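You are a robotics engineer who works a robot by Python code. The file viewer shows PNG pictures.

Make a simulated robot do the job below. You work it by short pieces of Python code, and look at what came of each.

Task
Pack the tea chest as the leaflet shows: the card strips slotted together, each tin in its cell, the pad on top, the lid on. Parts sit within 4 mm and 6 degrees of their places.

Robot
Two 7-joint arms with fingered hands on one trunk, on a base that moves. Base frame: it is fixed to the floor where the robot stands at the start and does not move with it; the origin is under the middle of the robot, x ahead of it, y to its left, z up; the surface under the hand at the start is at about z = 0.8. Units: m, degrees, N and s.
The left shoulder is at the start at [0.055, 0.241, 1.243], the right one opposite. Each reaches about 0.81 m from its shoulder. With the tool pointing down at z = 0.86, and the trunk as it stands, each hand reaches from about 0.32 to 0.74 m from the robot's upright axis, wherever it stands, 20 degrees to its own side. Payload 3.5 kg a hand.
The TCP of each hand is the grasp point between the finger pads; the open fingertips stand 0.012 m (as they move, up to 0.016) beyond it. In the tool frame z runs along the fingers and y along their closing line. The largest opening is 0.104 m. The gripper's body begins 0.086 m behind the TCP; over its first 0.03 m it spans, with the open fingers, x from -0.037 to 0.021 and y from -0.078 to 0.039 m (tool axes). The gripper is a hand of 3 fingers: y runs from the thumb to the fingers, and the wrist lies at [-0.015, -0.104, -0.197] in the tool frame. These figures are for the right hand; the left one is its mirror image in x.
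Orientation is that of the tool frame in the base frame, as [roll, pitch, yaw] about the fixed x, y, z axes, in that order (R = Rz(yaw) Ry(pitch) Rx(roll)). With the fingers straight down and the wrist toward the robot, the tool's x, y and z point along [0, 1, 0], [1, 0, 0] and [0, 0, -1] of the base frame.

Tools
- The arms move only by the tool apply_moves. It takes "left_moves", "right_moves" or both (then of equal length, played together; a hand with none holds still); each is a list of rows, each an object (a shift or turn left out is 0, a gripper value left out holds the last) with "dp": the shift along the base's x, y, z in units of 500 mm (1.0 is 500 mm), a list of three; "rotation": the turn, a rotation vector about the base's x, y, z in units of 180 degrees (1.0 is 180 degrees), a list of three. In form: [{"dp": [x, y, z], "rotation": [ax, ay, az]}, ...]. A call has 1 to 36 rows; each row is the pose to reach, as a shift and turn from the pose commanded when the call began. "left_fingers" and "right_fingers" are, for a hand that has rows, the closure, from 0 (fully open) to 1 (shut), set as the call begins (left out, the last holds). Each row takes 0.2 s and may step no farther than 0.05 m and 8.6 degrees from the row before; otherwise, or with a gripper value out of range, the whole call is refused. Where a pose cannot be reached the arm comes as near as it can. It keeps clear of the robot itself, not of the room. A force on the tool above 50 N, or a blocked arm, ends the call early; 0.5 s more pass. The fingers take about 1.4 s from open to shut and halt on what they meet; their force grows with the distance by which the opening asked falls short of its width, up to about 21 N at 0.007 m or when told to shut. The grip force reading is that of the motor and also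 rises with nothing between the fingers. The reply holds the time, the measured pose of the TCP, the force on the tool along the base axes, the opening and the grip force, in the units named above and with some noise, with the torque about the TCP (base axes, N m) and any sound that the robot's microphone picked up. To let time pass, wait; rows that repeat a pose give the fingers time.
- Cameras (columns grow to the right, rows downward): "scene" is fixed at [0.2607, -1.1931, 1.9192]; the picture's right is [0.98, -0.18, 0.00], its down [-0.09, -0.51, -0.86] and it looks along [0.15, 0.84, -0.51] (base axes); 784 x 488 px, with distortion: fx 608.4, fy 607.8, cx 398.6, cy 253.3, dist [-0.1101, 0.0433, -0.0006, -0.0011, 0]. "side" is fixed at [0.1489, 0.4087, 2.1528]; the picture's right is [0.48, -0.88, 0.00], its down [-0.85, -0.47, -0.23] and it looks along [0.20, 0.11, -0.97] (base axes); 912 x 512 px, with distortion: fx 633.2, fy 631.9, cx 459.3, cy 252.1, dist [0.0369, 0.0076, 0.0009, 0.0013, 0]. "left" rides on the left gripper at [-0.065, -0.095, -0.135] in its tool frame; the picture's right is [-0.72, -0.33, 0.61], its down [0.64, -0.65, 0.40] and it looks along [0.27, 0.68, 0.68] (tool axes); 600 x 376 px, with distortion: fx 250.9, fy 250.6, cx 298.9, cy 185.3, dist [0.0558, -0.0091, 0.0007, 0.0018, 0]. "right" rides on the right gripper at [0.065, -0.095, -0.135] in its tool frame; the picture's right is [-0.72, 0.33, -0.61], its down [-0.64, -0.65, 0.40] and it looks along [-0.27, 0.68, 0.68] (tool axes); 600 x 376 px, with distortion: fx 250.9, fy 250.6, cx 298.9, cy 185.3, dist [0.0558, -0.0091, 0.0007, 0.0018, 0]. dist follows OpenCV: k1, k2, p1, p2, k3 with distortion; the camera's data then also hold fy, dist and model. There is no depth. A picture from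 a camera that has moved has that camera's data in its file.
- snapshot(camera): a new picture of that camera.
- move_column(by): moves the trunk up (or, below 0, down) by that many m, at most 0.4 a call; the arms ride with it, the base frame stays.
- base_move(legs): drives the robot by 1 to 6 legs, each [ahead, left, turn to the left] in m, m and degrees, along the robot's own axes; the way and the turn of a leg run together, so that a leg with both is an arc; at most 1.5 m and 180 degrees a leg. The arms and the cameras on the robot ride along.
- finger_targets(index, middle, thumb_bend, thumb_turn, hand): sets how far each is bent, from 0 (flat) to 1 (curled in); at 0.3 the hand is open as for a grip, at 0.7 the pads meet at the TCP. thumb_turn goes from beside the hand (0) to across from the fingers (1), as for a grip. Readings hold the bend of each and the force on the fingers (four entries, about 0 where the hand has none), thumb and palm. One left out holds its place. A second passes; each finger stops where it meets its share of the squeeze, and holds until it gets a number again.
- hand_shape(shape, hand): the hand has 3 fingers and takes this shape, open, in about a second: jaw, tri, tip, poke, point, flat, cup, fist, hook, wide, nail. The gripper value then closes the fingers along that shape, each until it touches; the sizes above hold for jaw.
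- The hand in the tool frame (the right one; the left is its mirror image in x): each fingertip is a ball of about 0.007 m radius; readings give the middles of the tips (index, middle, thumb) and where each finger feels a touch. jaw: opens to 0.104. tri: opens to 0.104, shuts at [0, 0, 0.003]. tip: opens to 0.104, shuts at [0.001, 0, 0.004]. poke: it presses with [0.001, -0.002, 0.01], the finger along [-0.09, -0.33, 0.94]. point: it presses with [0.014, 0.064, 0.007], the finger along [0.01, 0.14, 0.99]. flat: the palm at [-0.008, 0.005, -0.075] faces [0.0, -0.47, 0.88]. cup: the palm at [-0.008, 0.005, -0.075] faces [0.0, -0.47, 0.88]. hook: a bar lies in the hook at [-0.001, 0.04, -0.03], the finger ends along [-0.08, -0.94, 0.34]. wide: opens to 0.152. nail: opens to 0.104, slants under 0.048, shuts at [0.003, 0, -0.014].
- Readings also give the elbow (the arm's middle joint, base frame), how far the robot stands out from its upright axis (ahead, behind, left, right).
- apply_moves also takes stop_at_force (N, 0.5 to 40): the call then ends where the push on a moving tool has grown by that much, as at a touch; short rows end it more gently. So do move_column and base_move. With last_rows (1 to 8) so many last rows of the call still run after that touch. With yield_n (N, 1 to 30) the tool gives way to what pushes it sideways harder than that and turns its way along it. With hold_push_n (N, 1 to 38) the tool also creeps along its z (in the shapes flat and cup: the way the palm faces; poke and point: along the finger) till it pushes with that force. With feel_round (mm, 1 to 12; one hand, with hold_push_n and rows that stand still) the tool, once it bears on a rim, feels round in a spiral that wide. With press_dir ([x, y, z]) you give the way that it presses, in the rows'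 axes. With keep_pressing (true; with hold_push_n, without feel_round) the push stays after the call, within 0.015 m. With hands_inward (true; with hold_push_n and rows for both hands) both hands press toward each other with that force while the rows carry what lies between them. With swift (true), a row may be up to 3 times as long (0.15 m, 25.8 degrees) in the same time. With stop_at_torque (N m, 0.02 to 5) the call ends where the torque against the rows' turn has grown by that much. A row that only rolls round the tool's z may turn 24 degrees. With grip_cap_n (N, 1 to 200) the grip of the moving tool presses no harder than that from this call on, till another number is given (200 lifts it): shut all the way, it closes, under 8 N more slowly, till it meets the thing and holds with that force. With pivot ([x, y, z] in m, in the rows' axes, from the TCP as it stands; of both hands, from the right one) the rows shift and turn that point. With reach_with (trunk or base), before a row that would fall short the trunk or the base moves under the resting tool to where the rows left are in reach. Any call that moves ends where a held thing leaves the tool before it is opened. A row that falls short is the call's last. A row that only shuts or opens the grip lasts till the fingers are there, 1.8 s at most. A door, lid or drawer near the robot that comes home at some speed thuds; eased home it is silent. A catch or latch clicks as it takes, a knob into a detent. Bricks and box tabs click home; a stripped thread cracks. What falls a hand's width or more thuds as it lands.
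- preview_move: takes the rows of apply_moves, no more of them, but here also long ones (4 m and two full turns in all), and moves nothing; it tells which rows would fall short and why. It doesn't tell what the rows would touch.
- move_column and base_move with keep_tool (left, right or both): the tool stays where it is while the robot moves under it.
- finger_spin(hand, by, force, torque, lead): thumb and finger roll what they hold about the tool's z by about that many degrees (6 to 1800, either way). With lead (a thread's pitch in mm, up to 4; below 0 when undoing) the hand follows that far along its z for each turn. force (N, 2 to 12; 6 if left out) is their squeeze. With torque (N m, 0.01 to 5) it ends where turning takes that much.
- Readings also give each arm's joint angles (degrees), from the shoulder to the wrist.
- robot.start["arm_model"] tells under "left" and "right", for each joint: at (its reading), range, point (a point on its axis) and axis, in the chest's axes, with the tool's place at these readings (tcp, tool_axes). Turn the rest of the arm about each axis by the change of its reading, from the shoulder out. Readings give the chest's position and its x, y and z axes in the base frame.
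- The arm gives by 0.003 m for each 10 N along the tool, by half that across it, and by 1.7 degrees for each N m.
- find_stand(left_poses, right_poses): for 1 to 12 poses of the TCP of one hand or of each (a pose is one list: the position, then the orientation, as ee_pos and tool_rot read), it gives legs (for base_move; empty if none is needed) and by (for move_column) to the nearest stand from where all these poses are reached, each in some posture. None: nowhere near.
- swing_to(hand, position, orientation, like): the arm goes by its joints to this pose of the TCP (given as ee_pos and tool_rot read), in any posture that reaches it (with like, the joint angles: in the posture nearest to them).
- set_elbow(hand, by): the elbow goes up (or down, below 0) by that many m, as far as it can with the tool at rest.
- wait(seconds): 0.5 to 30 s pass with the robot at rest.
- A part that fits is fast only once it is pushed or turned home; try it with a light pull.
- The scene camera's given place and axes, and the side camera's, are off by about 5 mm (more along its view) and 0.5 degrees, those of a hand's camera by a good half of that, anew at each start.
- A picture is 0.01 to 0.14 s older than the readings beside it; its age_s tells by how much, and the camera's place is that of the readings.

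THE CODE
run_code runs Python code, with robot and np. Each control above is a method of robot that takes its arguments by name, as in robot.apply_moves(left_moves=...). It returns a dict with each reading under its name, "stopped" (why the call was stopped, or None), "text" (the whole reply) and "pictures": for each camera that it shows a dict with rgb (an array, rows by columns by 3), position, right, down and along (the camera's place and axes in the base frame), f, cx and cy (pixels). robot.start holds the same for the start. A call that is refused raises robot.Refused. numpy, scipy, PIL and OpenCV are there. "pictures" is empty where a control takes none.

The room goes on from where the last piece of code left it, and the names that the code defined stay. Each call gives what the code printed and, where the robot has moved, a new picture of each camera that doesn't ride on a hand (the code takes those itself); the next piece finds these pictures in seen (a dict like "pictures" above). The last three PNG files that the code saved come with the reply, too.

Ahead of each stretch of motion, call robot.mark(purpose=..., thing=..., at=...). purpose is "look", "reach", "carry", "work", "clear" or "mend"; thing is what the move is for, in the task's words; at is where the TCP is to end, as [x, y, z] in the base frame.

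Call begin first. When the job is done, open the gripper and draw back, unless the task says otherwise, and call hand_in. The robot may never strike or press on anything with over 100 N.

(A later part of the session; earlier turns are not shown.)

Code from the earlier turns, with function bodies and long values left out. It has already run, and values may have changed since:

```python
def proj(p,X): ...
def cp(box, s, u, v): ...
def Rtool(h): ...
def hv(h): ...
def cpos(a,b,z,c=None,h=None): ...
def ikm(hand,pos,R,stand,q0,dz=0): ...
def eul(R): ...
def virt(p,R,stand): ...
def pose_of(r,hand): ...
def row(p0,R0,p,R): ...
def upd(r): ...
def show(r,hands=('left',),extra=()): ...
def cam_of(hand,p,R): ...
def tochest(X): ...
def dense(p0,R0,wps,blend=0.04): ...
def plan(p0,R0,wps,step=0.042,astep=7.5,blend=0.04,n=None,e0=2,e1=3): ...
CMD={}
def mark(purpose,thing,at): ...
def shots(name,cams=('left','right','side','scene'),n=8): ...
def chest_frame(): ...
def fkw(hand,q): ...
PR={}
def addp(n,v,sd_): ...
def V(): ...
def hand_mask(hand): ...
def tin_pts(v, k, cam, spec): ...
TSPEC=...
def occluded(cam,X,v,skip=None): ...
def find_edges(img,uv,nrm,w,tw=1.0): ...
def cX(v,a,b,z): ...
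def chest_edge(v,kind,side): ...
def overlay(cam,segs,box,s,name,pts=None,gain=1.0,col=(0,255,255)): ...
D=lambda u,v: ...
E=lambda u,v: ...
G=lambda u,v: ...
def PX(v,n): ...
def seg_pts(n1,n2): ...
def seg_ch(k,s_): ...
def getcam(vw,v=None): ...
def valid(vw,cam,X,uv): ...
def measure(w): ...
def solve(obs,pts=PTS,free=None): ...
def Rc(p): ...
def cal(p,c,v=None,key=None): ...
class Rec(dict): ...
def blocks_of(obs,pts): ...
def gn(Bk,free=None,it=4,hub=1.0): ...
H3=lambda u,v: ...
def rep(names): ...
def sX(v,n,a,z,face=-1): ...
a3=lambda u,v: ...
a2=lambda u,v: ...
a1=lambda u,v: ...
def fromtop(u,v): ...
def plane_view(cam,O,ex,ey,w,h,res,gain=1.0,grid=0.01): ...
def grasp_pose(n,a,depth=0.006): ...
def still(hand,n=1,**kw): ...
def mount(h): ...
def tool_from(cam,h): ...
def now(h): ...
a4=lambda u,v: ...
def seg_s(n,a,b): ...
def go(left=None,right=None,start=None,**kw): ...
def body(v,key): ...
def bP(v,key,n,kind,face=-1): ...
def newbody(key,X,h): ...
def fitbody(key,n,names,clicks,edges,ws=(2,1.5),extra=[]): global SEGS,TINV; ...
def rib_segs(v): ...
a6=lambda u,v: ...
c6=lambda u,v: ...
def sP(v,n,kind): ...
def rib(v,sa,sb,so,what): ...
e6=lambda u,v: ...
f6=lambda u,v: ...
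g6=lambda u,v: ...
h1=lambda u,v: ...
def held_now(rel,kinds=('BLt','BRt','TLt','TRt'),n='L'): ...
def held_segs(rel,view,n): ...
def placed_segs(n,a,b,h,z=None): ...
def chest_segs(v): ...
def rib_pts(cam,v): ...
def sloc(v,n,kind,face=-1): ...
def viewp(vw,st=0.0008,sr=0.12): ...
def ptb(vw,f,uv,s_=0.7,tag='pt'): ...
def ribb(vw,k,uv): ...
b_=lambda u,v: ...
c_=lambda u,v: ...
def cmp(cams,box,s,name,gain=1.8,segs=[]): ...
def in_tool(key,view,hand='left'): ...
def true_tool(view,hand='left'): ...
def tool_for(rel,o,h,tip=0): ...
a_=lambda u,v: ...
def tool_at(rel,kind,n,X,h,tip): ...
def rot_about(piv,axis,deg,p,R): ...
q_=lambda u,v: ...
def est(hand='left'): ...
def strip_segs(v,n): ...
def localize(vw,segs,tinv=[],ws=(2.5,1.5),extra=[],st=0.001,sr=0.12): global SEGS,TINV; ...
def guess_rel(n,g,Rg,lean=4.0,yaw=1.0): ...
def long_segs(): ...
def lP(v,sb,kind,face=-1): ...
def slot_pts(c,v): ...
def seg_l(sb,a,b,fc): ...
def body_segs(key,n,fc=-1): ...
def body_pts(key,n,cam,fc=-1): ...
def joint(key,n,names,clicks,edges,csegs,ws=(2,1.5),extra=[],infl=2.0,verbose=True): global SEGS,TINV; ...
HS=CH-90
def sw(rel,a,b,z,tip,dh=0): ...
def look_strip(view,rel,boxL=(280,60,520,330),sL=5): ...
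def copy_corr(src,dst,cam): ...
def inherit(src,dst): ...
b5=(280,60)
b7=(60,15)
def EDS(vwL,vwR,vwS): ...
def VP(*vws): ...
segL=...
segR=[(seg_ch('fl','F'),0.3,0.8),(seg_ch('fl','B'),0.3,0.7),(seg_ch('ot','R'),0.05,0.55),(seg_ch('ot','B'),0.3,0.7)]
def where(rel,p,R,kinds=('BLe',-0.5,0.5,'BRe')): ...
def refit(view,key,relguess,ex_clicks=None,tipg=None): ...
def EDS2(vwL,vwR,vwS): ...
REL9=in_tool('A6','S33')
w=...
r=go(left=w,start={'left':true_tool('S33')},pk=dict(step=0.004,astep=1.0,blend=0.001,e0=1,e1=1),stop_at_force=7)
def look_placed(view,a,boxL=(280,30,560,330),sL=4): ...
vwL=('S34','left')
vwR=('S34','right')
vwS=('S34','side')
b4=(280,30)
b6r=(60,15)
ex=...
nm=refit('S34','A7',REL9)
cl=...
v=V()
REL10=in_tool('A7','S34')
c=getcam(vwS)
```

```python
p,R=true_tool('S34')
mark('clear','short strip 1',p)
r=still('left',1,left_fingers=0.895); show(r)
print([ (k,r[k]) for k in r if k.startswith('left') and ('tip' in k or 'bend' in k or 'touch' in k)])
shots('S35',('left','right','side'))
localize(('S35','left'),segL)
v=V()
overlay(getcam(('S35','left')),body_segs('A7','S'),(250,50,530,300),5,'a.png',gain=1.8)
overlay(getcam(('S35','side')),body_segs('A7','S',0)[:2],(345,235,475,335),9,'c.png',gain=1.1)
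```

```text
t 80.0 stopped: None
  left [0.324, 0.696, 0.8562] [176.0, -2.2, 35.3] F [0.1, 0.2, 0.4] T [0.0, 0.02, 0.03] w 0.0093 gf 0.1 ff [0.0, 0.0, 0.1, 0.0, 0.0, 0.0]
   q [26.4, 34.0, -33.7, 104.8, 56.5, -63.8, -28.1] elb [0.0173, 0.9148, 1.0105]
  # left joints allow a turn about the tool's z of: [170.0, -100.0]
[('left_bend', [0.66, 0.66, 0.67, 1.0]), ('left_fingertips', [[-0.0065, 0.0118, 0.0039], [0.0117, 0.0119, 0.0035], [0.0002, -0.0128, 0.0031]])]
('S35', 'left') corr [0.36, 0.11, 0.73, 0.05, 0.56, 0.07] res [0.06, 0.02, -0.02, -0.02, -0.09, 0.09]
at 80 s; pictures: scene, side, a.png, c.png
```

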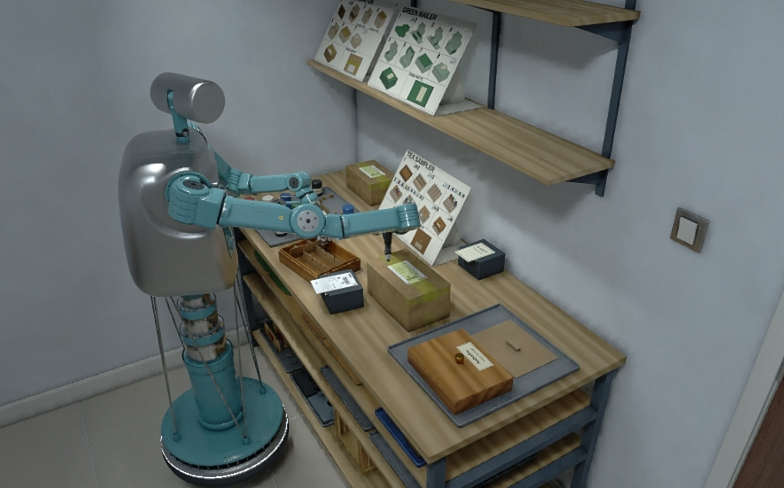

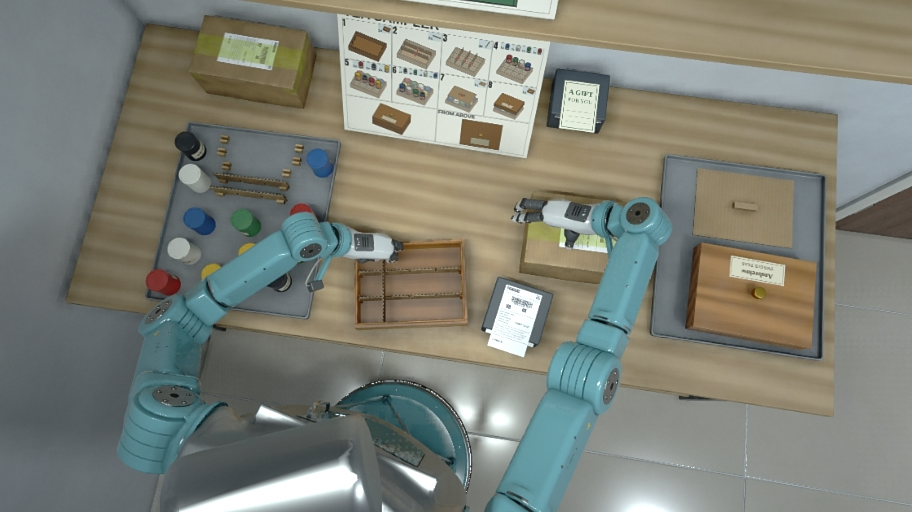

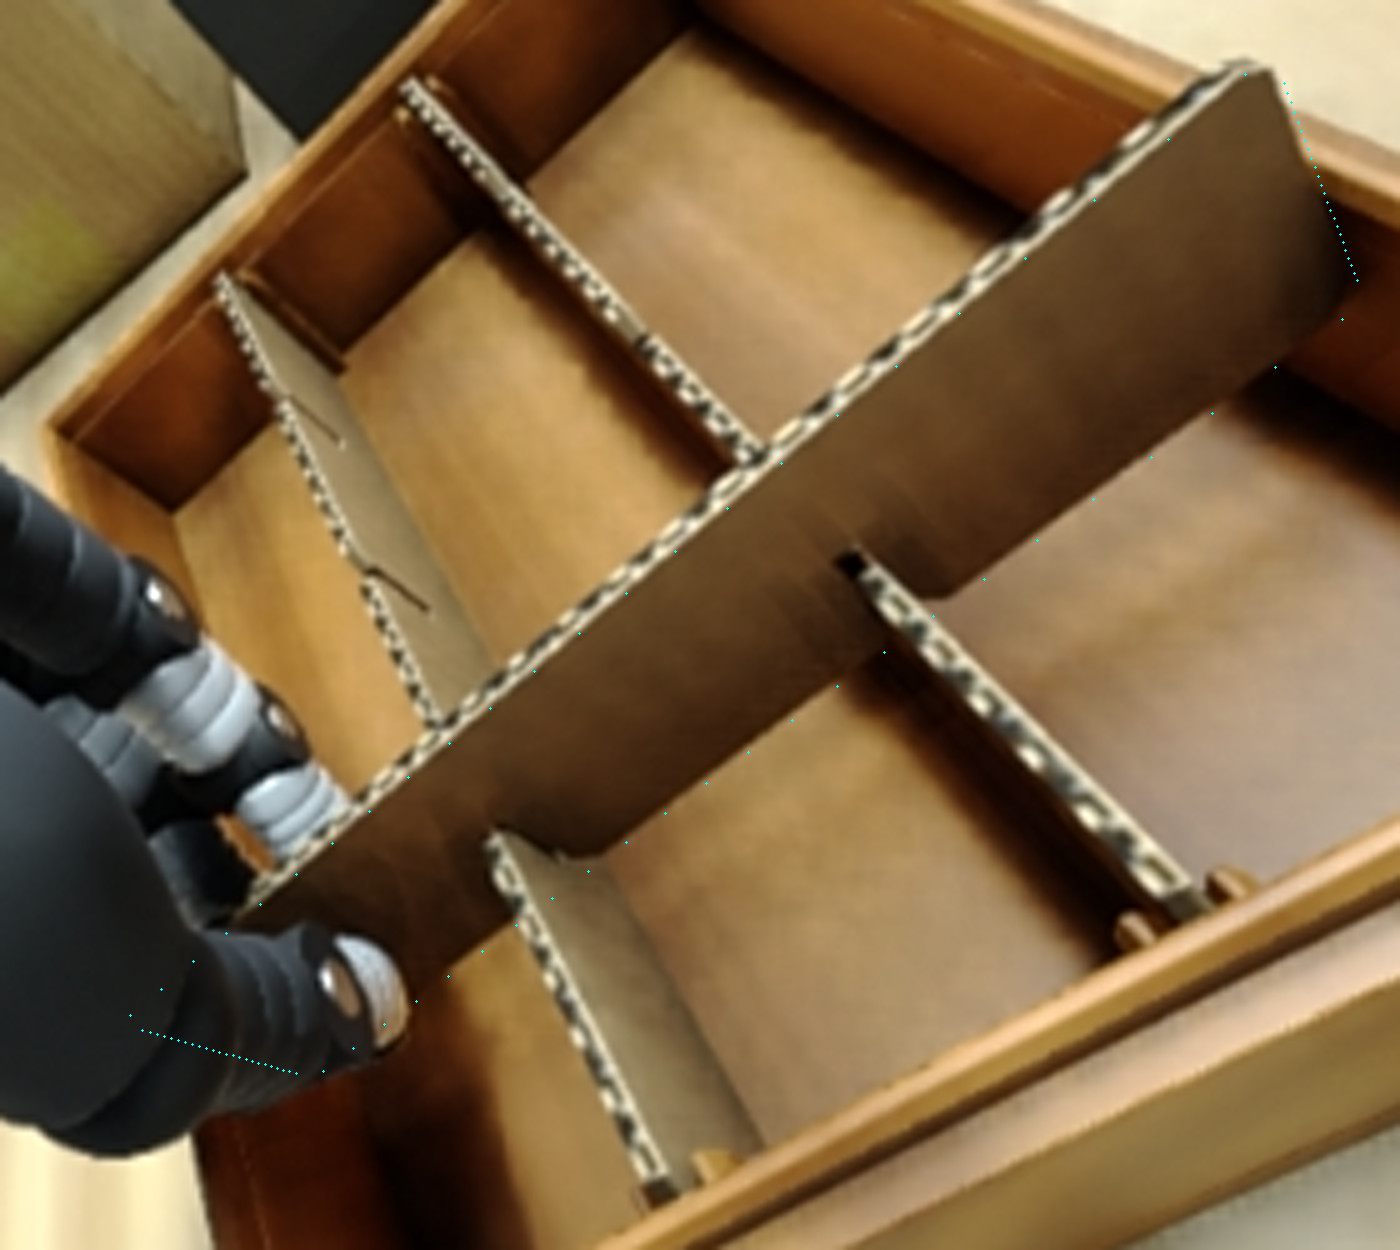

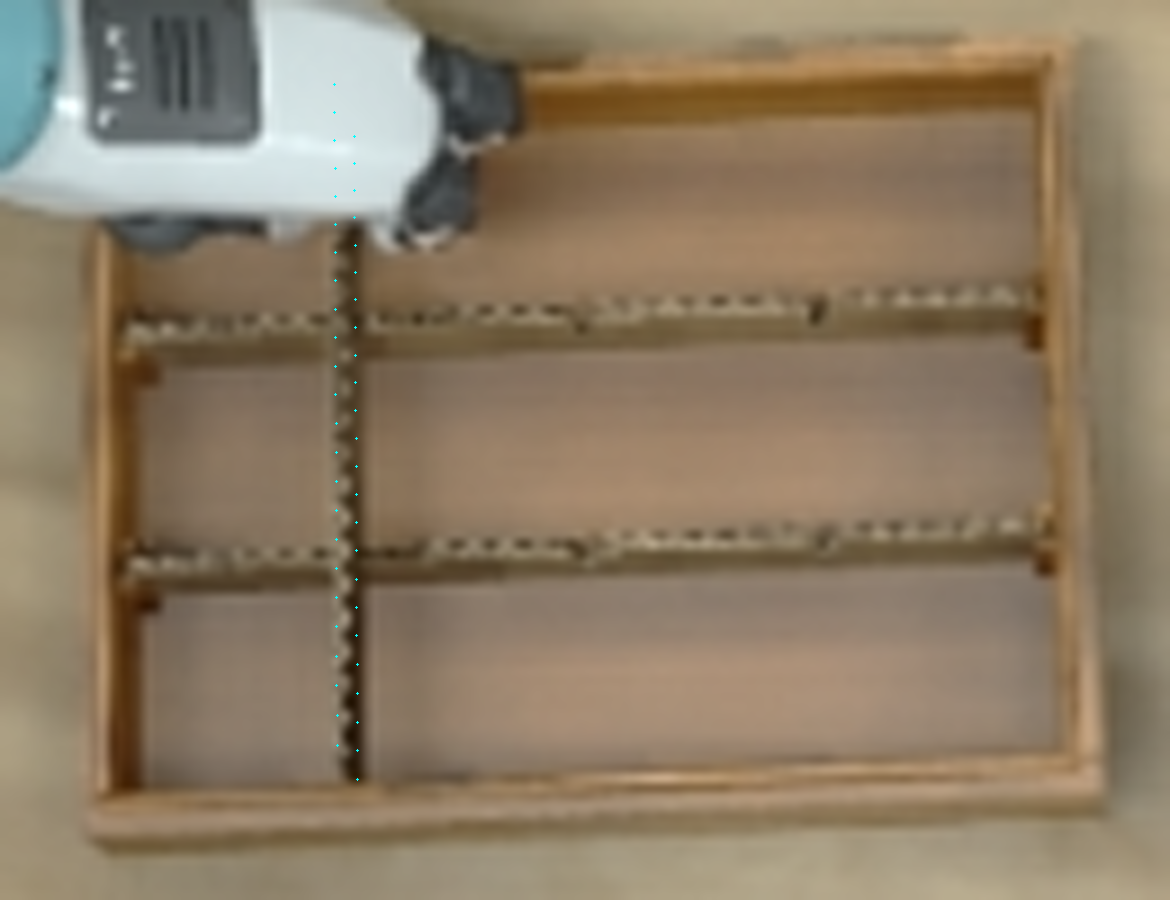

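```python
p,R=true_tool('S35'); Rp=Rtool(HS)
top_=cpos(-0.0545-0.0118,-0.018,0.889); end_=cpos(-0.0545-0.0118,-0.018,0.8515+0.0107-0.004)
mark('reach','short strip 1',top_)
w=[(p+[0,0,0.030],None),(cpos(-0.0663,-0.005,0.896),Rp),(top_,Rp)]
r=go(left=w,start={'left':(p,R)},pk=dict(step=0.025,astep=4,blend=0.015,e0=1,e1=2)); show(r)
shots('S36',('left','side'),n=4); localize(('S36','left'),[(seg_ch('fl','F'),0.5,0.98),(seg_ch('fl','R'),0.03,0.28),(seg_ch('fl','R'),0.38,0.58),(seg_ch('ot','F'),0.02,0.2),(seg_ch('ot','F'),0.4,0.98),(seg_ch('ot','L'),0.02,0.3)])
p,R=true_tool('S36'); print(tochest(p),tochest([p+R@np.array(t) for t in r['left_fingertips']]).round(4))
v=V()
overlay(getcam(('S36','left')),body_segs('A7','S')+chest_segs(v),(200,60,500,376),4,'a.png',gain=1.8)
overlay(getcam(('S36','side')),body_segs('A7','S',0)[:2],(345,235,475,335),9,'c.png',gain=1.1)
```

```text
t 81.5 stopped: None
  left [0.2538, 0.6664, 0.8902] [-179.7, -0.5, 31.4] F [0.6, -0.3, -0.4] T [0.01, 0.02, 0.03] w 0.0098 gf 0.0 ff [0.0, 0.0, 0.1, 0.0, 0.0, 0.1]
   q [24.1, 37.5, -36.0, 122.0, 53.5, -73.8, -16.2] elb [0.0008, 0.9269, 1.0121]
  # left joints allow a turn about the tool's z of: [190.0, -110.0]
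('S36', 'left') corr [-0.05, 0.09, 0.51, 0.15, 0.69, -0.05] res [0.73, 0.12, 0.09, 0.13, -0.49]
[-0.0661 -0.0193  0.888 ] [[-0.0543 -0.0258  0.884 ]
 [-0.0541 -0.0076  0.8845]
 [-0.0789 -0.0191  0.885 ]]
at 82 s; pictures: scene, side, a.png, c.png
```

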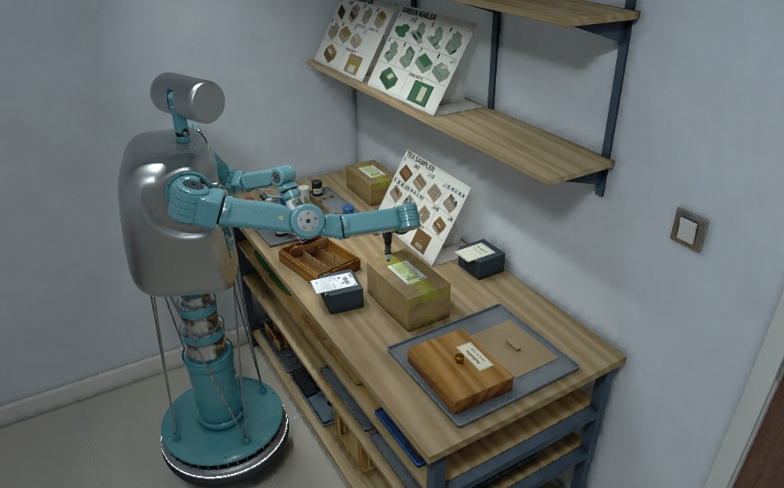

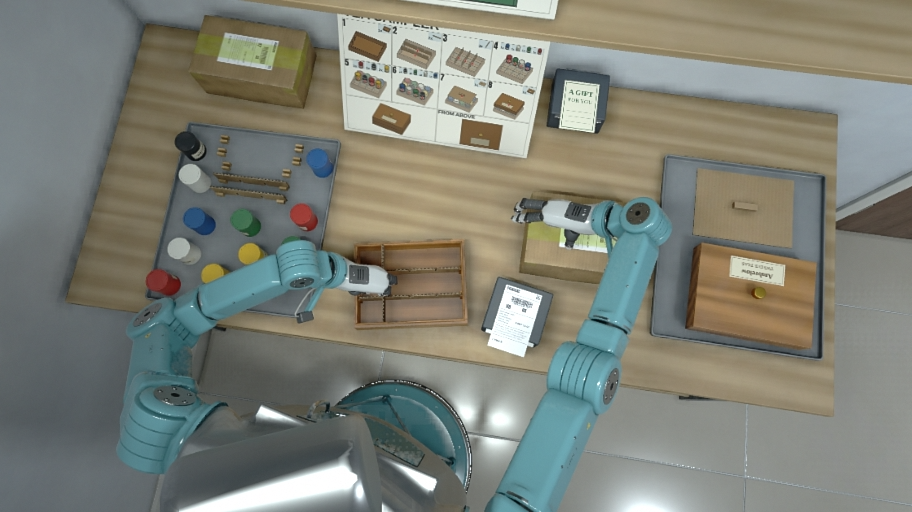

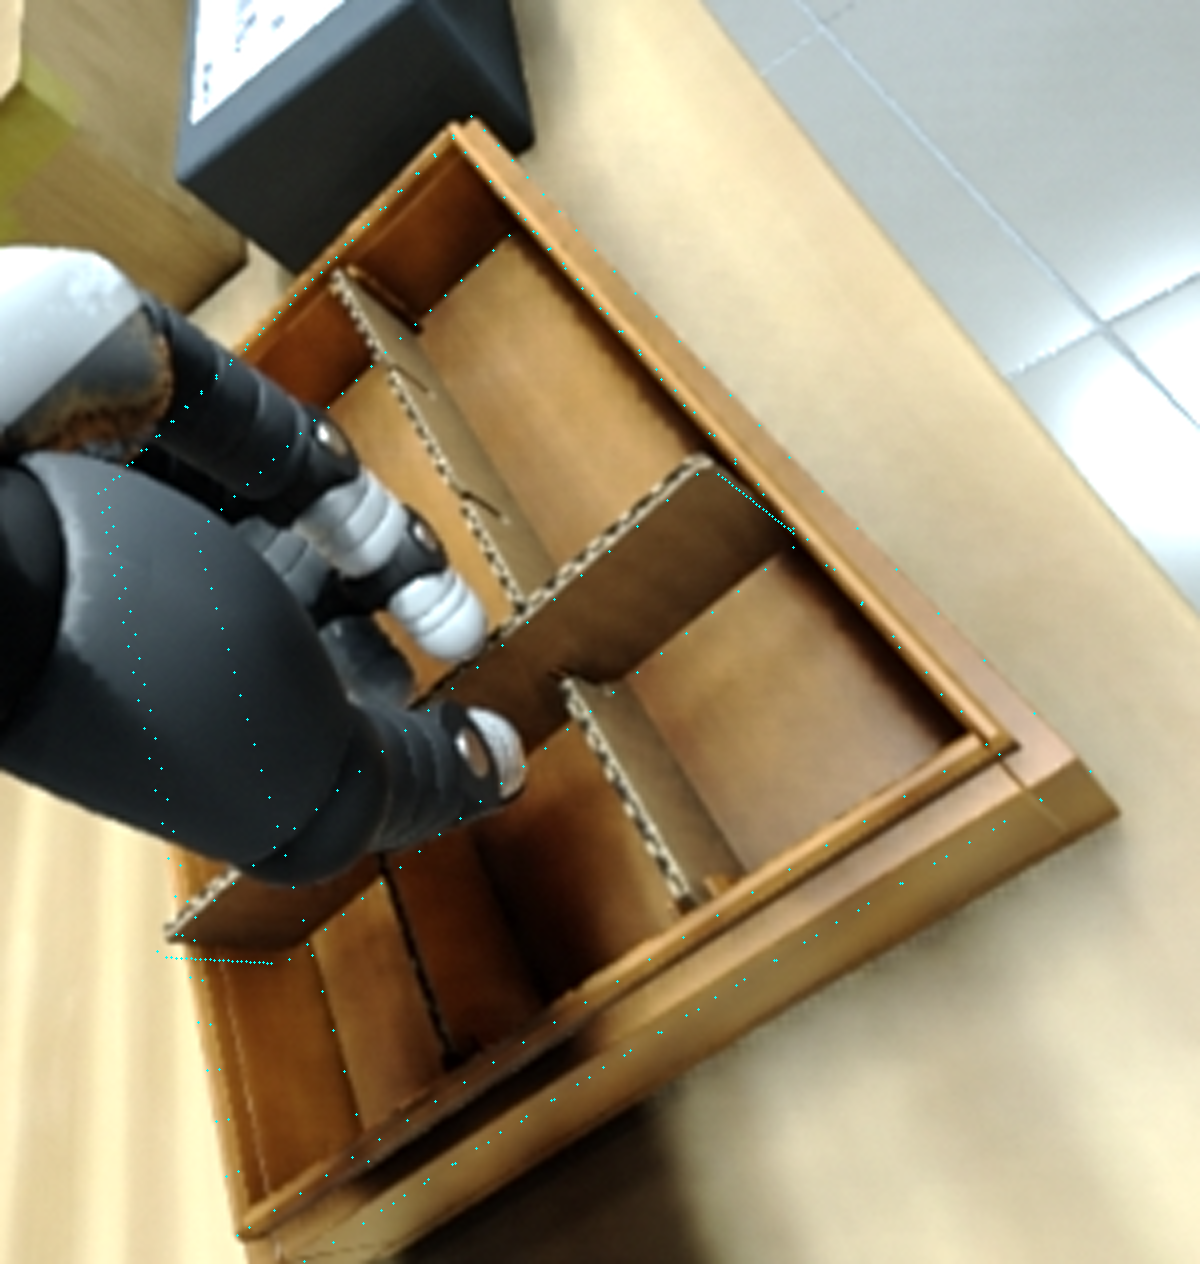

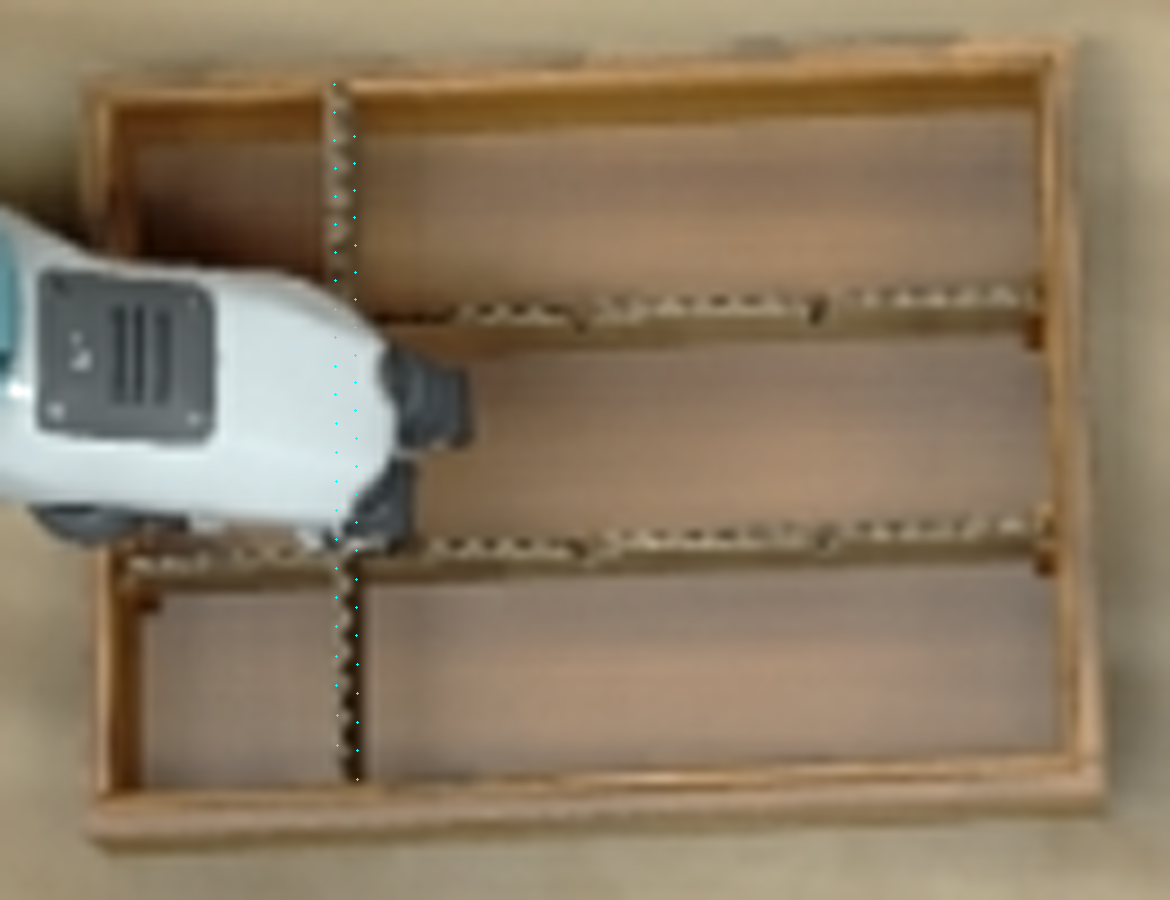

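```python
p,R=true_tool('S36')
end_=cpos(-0.0540-0.0118,-0.017,0.8515+0.0107-0.005)
mark('work','short strip 1',end_)
r=go(left=[(end_,Rp)],start={'left':(p,R)},pk=dict(step=0.005,astep=2,e0=1,e1=1),stop_at_force=14); show(r)
shots('S37',('left','right','side'))
localize(('S37','right'),segR)
look_placed('S37',-0.0548,boxL=(200,60,500,376))
```

```text
t 83.4 stopped: None
  left [0.2571, 0.6689, 0.8618] [179.7, 0.1, 31.2] F [-1.7, -0.5, 4.9] T [-0.06, 0.04, -0.03] w 0.0096 gf 0.1 ff [4.3, 0.0, 0.0, 0.0, 0.1, 0.0]
   q [21.9, 37.2, -36.8, 117.7, 53.2, -69.0, -20.0] elb [-0.0109, 0.928, 1.01]
  # left joints allow a turn about the tool's z of: [190.0, -100.0]
('S37', 'right') corr [0.59, 0.04, -0.81, 0.1, 0.56, 0.06] res [-0.0, -0.04, -0.04, 0.11]
at 83 s; pictures: scene, side, a.png, b.png, c.png
```

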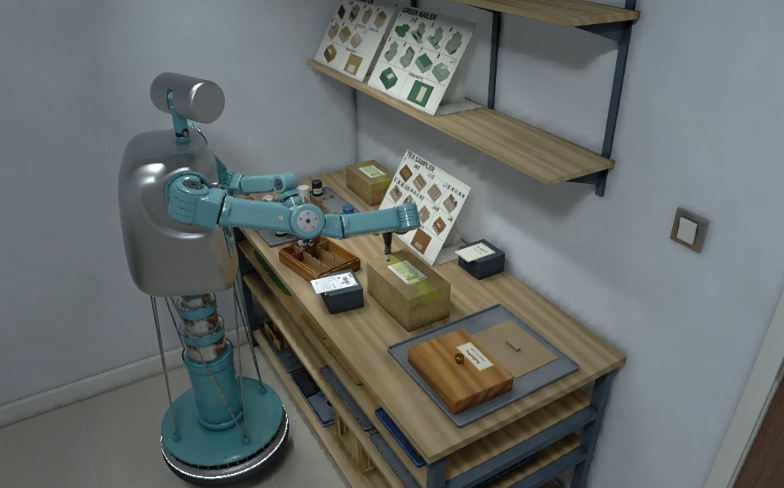

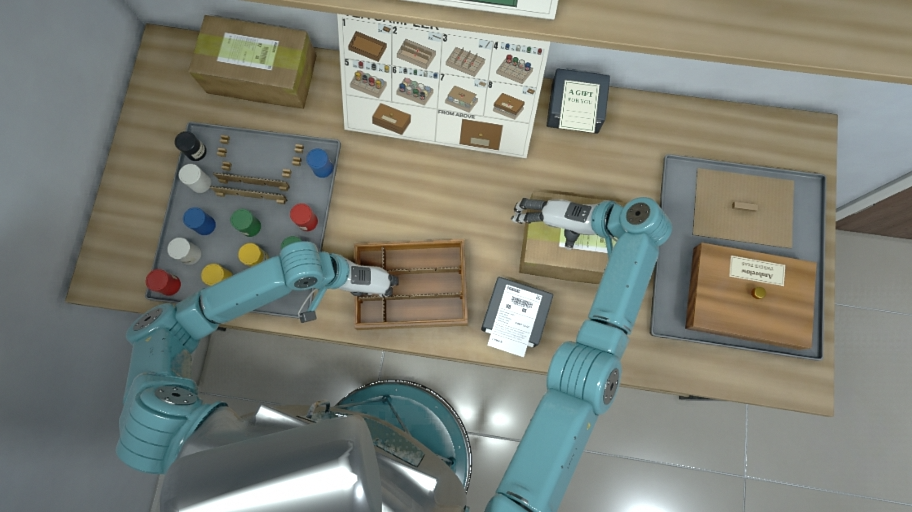

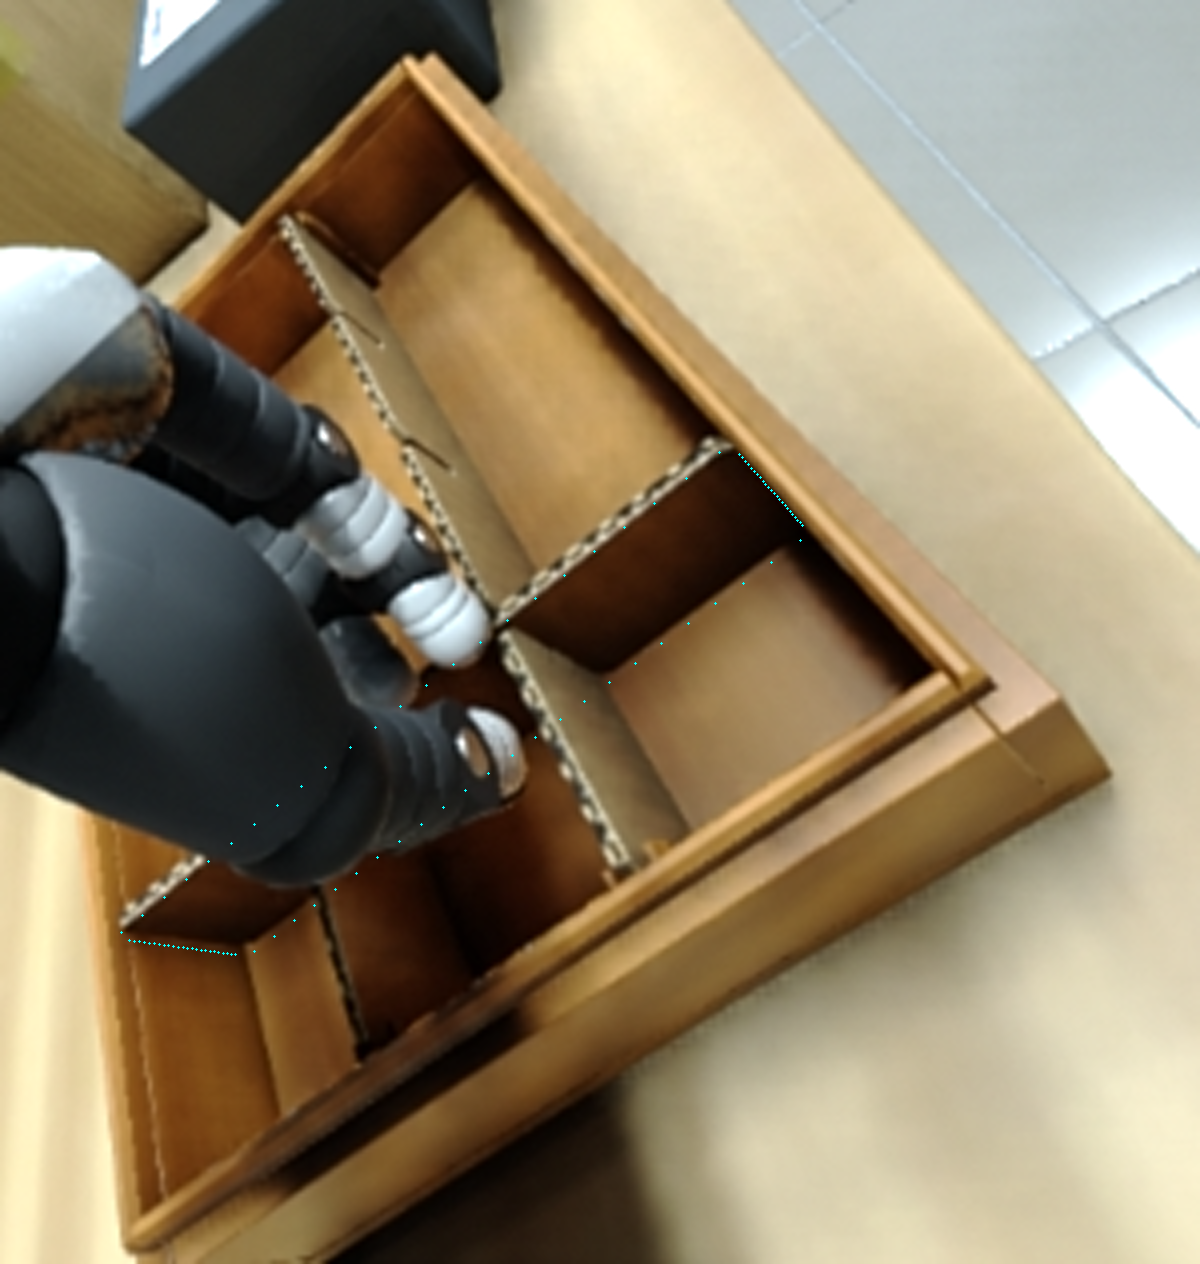

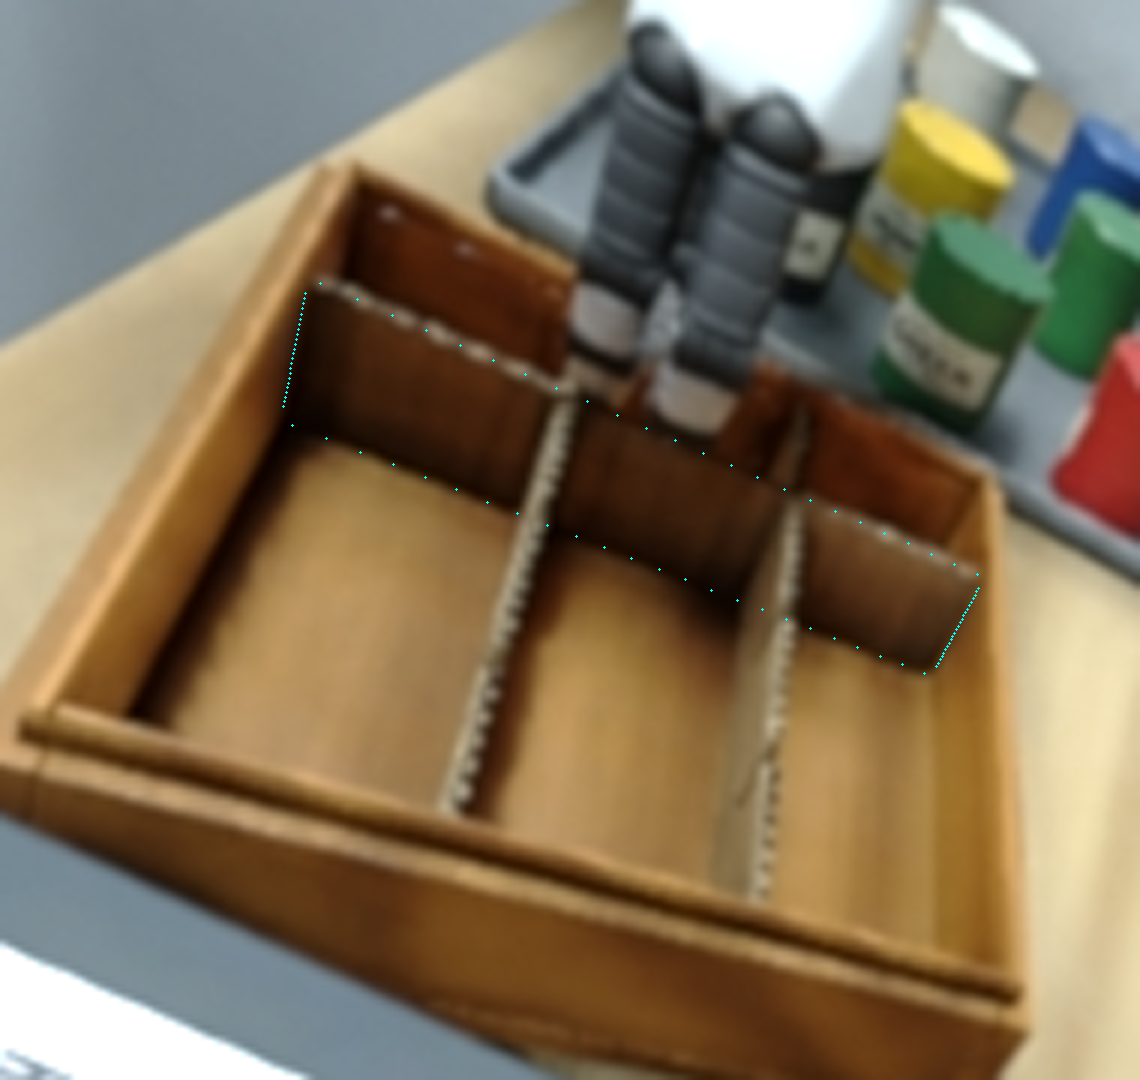

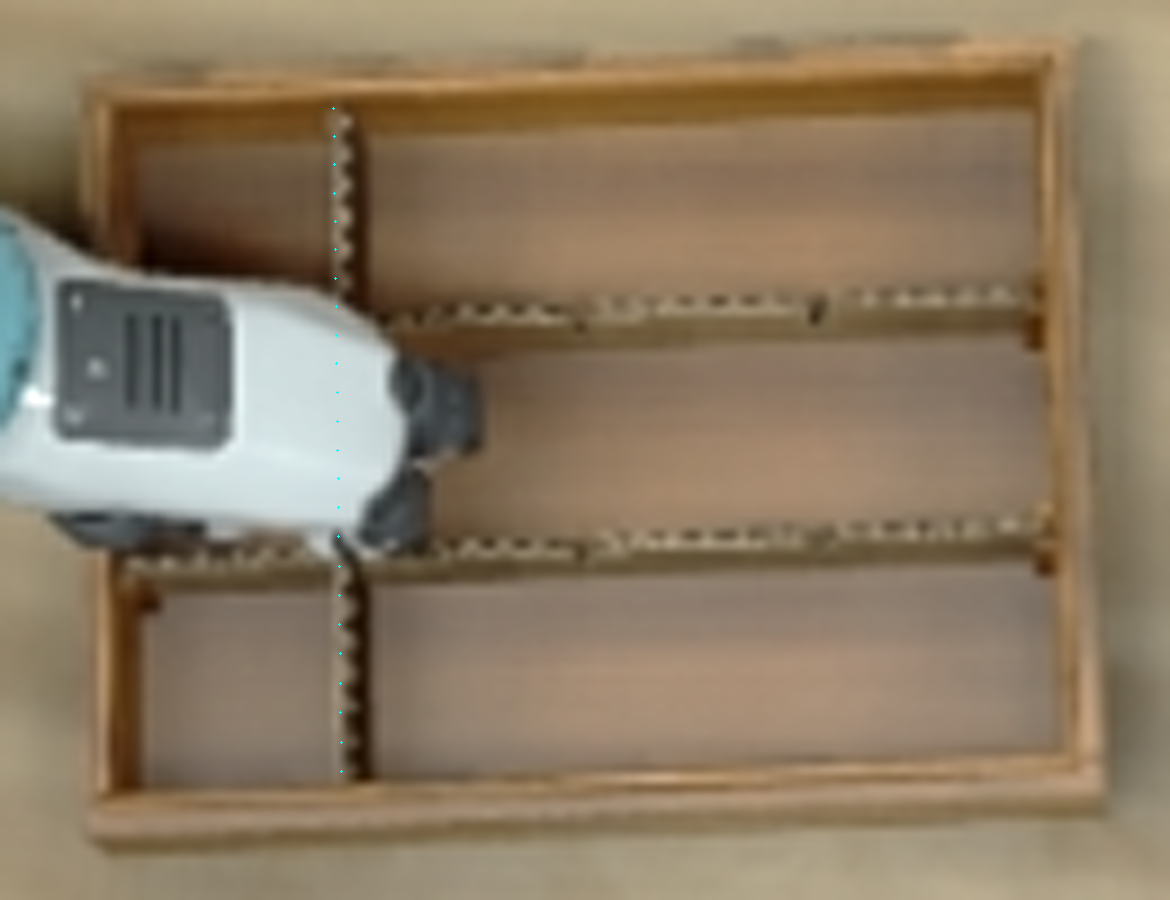

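```python
g,Rg=grasp_pose('S2',0.0,0.008); print(g,eul(Rg))
p,R=now('left')
pre=g+[0,0,0.026]
w=[(p+[0,0,0.045],None),(np.r_[(p[:2]*0.5+g[:2]*0.5),0.925],Rtool(-12)),(g+[0,0,0.07],Rg),(pre,Rg)]
go(left=w,preview=True)
mark('reach','short strip 2',g)
r=go(left=w,pk=dict(blend=0.035)); show(r)
shots('S38',('left','side'))
v=V(); c=getcam(('S38','left'))
def tin_segs_pts(c,ks):
    v=V(); return np.vstack([proj(c,tin_pts(v,k,c,TSPEC)) for k in ks])
overlay(c,strip_segs(v,'S2')+strip_segs(v,'S3'),(0,0,600,376),2,'a.png',gain=1.3,pts=tin_segs_pts(c,['b2','r2','g2']))
```

```text
[0.3394 1.0426 0.8372] [-179.99999999999997, 0.0, 112.21315000220996]
16 rows every row is in reach
left fingertips at the last pose, as now bent (base frame): [[0.351, 1.042, 0.857], [0.345, 1.059, 0.857], [0.326, 1.038, 0.858]]
t 87.1 stopped: None
  left [0.3398, 1.0418, 0.8608] [-179.7, 0.1, 112.2] F [-0.1, 0.2, 0.5] T [0.01, -0.03, -0.01] w 0.0097 gf 0.0 ff [0.0, 0.1, 0.0, 0.1, 0.1, 0.0]
   q [17.4, 47.0, -5.7, 88.2, 35.7, -61.5, 20.0] elb [-0.0401, 0.9713, 1.0481]
  # left joints allow a turn about the tool's z of: [80.0, -120.0]
at 87 s; pictures: scene, side, a.png
```

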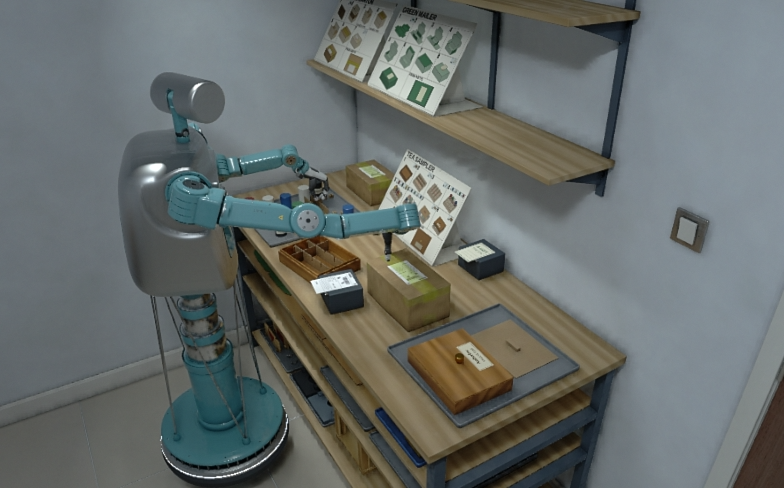

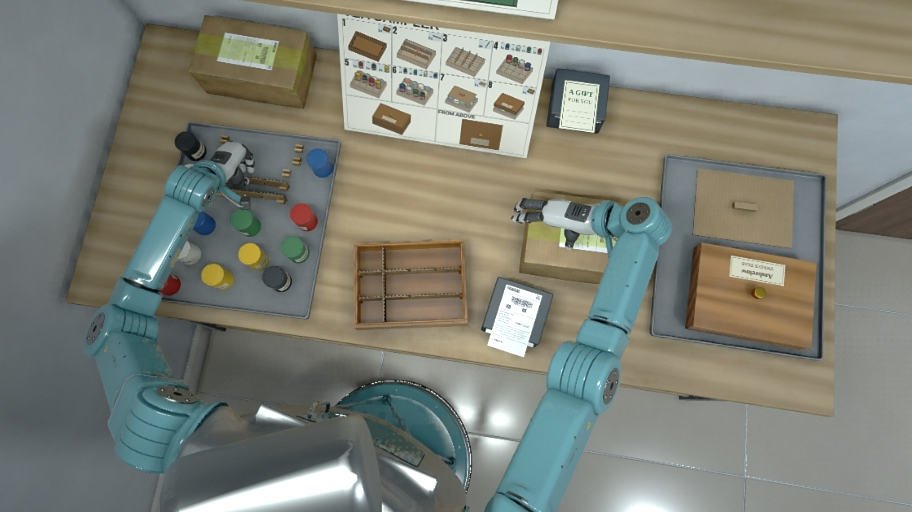

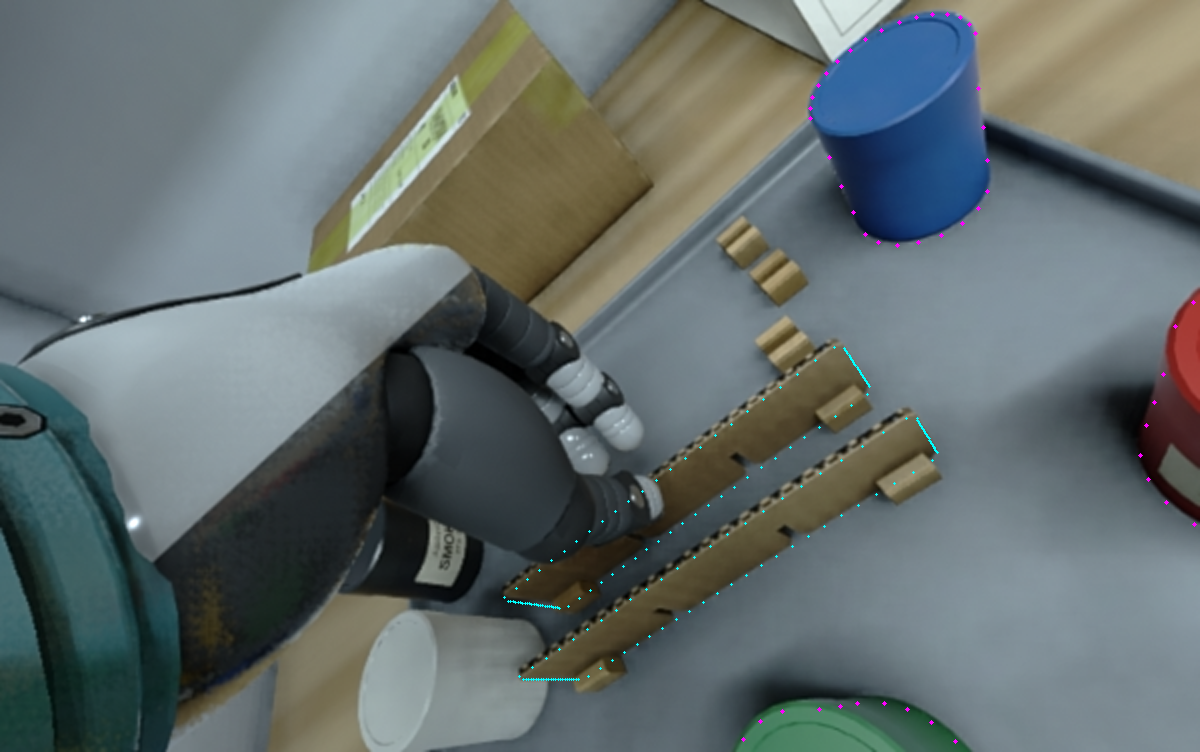

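```python
vw=('S38','left')
sg=[(seg_s('S2','BLt','BRt'),0.2,0.3),(seg_s('S2','BLt','BRt'),0.4,0.6),(seg_s('S2','BLt','BRt'),0.7,0.85),(seg_s('S3','BLt','BRt'),0.17,0.3),(seg_s('S3','BLt','BRt'),0.4,0.6),(seg_s('S3','BLt','BRt'),0.7,0.85),(seg_s('S2','TRe','BRe'),0.1,0.7),(seg_s('S3','TRe','BRe'),0.1,0.7),(seg_s('S2','TLe','BLe'),0.1,0.6),(seg_s('S3','TLe','BLe'),0.1,0.6)]
localize(vw,sg,['b2','r2','g2'])
v=V(); c=getcam(vw)
overlay(c,strip_segs(v,'S2')+strip_segs(v,'S3'),(240,150,490,360),5,'a.png',gain=1.3)
p,R=true_tool('S38'); print(p,eul(R),g)
```

```text
('S38', 'left') corr [0.01, 0.13, 1.21, 0.24, 1.0, 0.04] res [0.7, 0.35, -0.29, -0.24, -0.01, 0.15, -0.21, 0.19, -0.02, -0.01]
[0.3408 1.0433 0.8602] [-179.62354053627934, 0.2579723522325693, 112.06399828199434] [0.3394 1.0426 0.8372]
at 87 s; pictures: a.png
```

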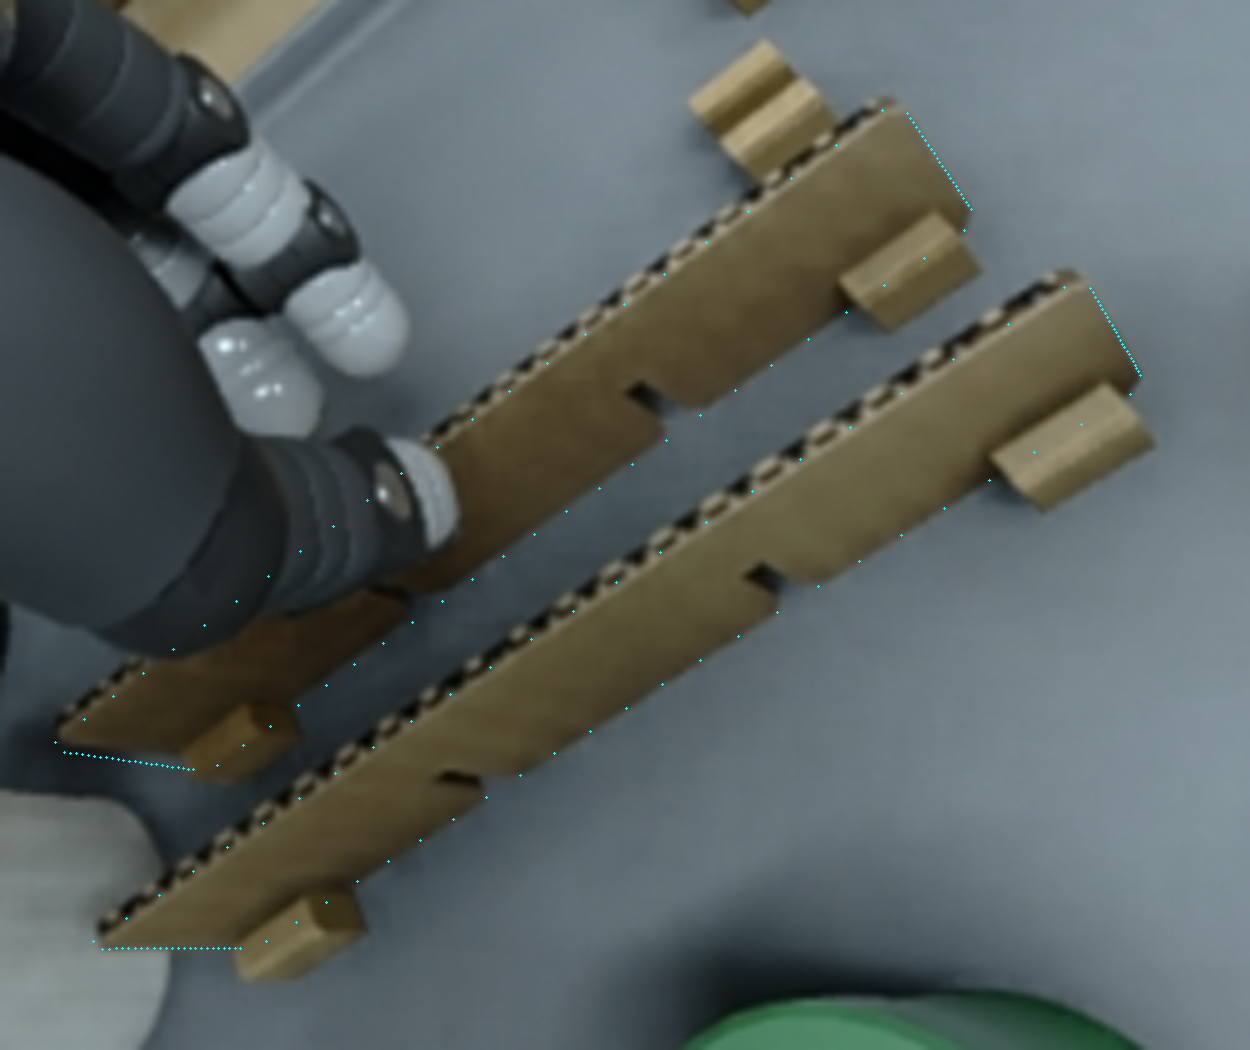

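```python
g2=g+hv(22.2)*0.0005
mark('reach','short strip 2',g2)
r=go(left=[(g2,Rg)],start={'left':true_tool('S38')},pk=dict(step=0.015,e0=1,e1=2)); show(r)
r=still('left',1,left_fingers=1.0,grip_cap_n=12); show(r)
print(r['left_fingertips'])
REL=guess_rel('S2',g,Rg,lean=4.5,yaw=0.0); print(REL)
```

```text
t 88.2 stopped: None
  left [0.3374, 1.0407, 0.8366] [180.0, -0.4, 112.7] F [-1.0, -0.6, -0.6] T [-0.01, 0.03, -0.03] w 0.0097 gf 0.2 ff [0.0, 0.0, 0.0, 0.0, 0.0, 0.0]
   q [16.2, 45.2, -6.4, 86.0, 33.2, -58.2, 20.4] elb [-0.039, 0.9677, 1.038]
  # left joints allow a turn about the tool's z of: [80.0, -120.0]
t 89.1 stopped: None
  left [0.3395, 1.0425, 0.8372] [180.0, -0.4, 112.7] F [0.4, 0.8, 0.0] T [0.02, 0.0, 0.01] w 0.0 gf 12.0 ff [6.0, 2.5, 0.0, 0.0, 7.9, 0.1]
   q [16.3, 45.2, -6.5, 85.9, 33.3, -58.2, 20.3] elb [-0.0378, 0.9678, 1.0383]
  # left joints allow a turn about the tool's z of: [80.0, -120.0]
[[-0.0064, 0.0057, 0.004], [0.0106, 0.0063, 0.0036], [0.0003, -0.0067, 0.0028]]
(array([-0.    , -0.0027,  0.0316]), array([[-1.    ,  0.    ,  0.    ],
       [ 0.    ,  0.9969,  0.0785],
       [ 0.    ,  0.0785, -0.9969]]))
at 89 s; pictures: scene, side
```

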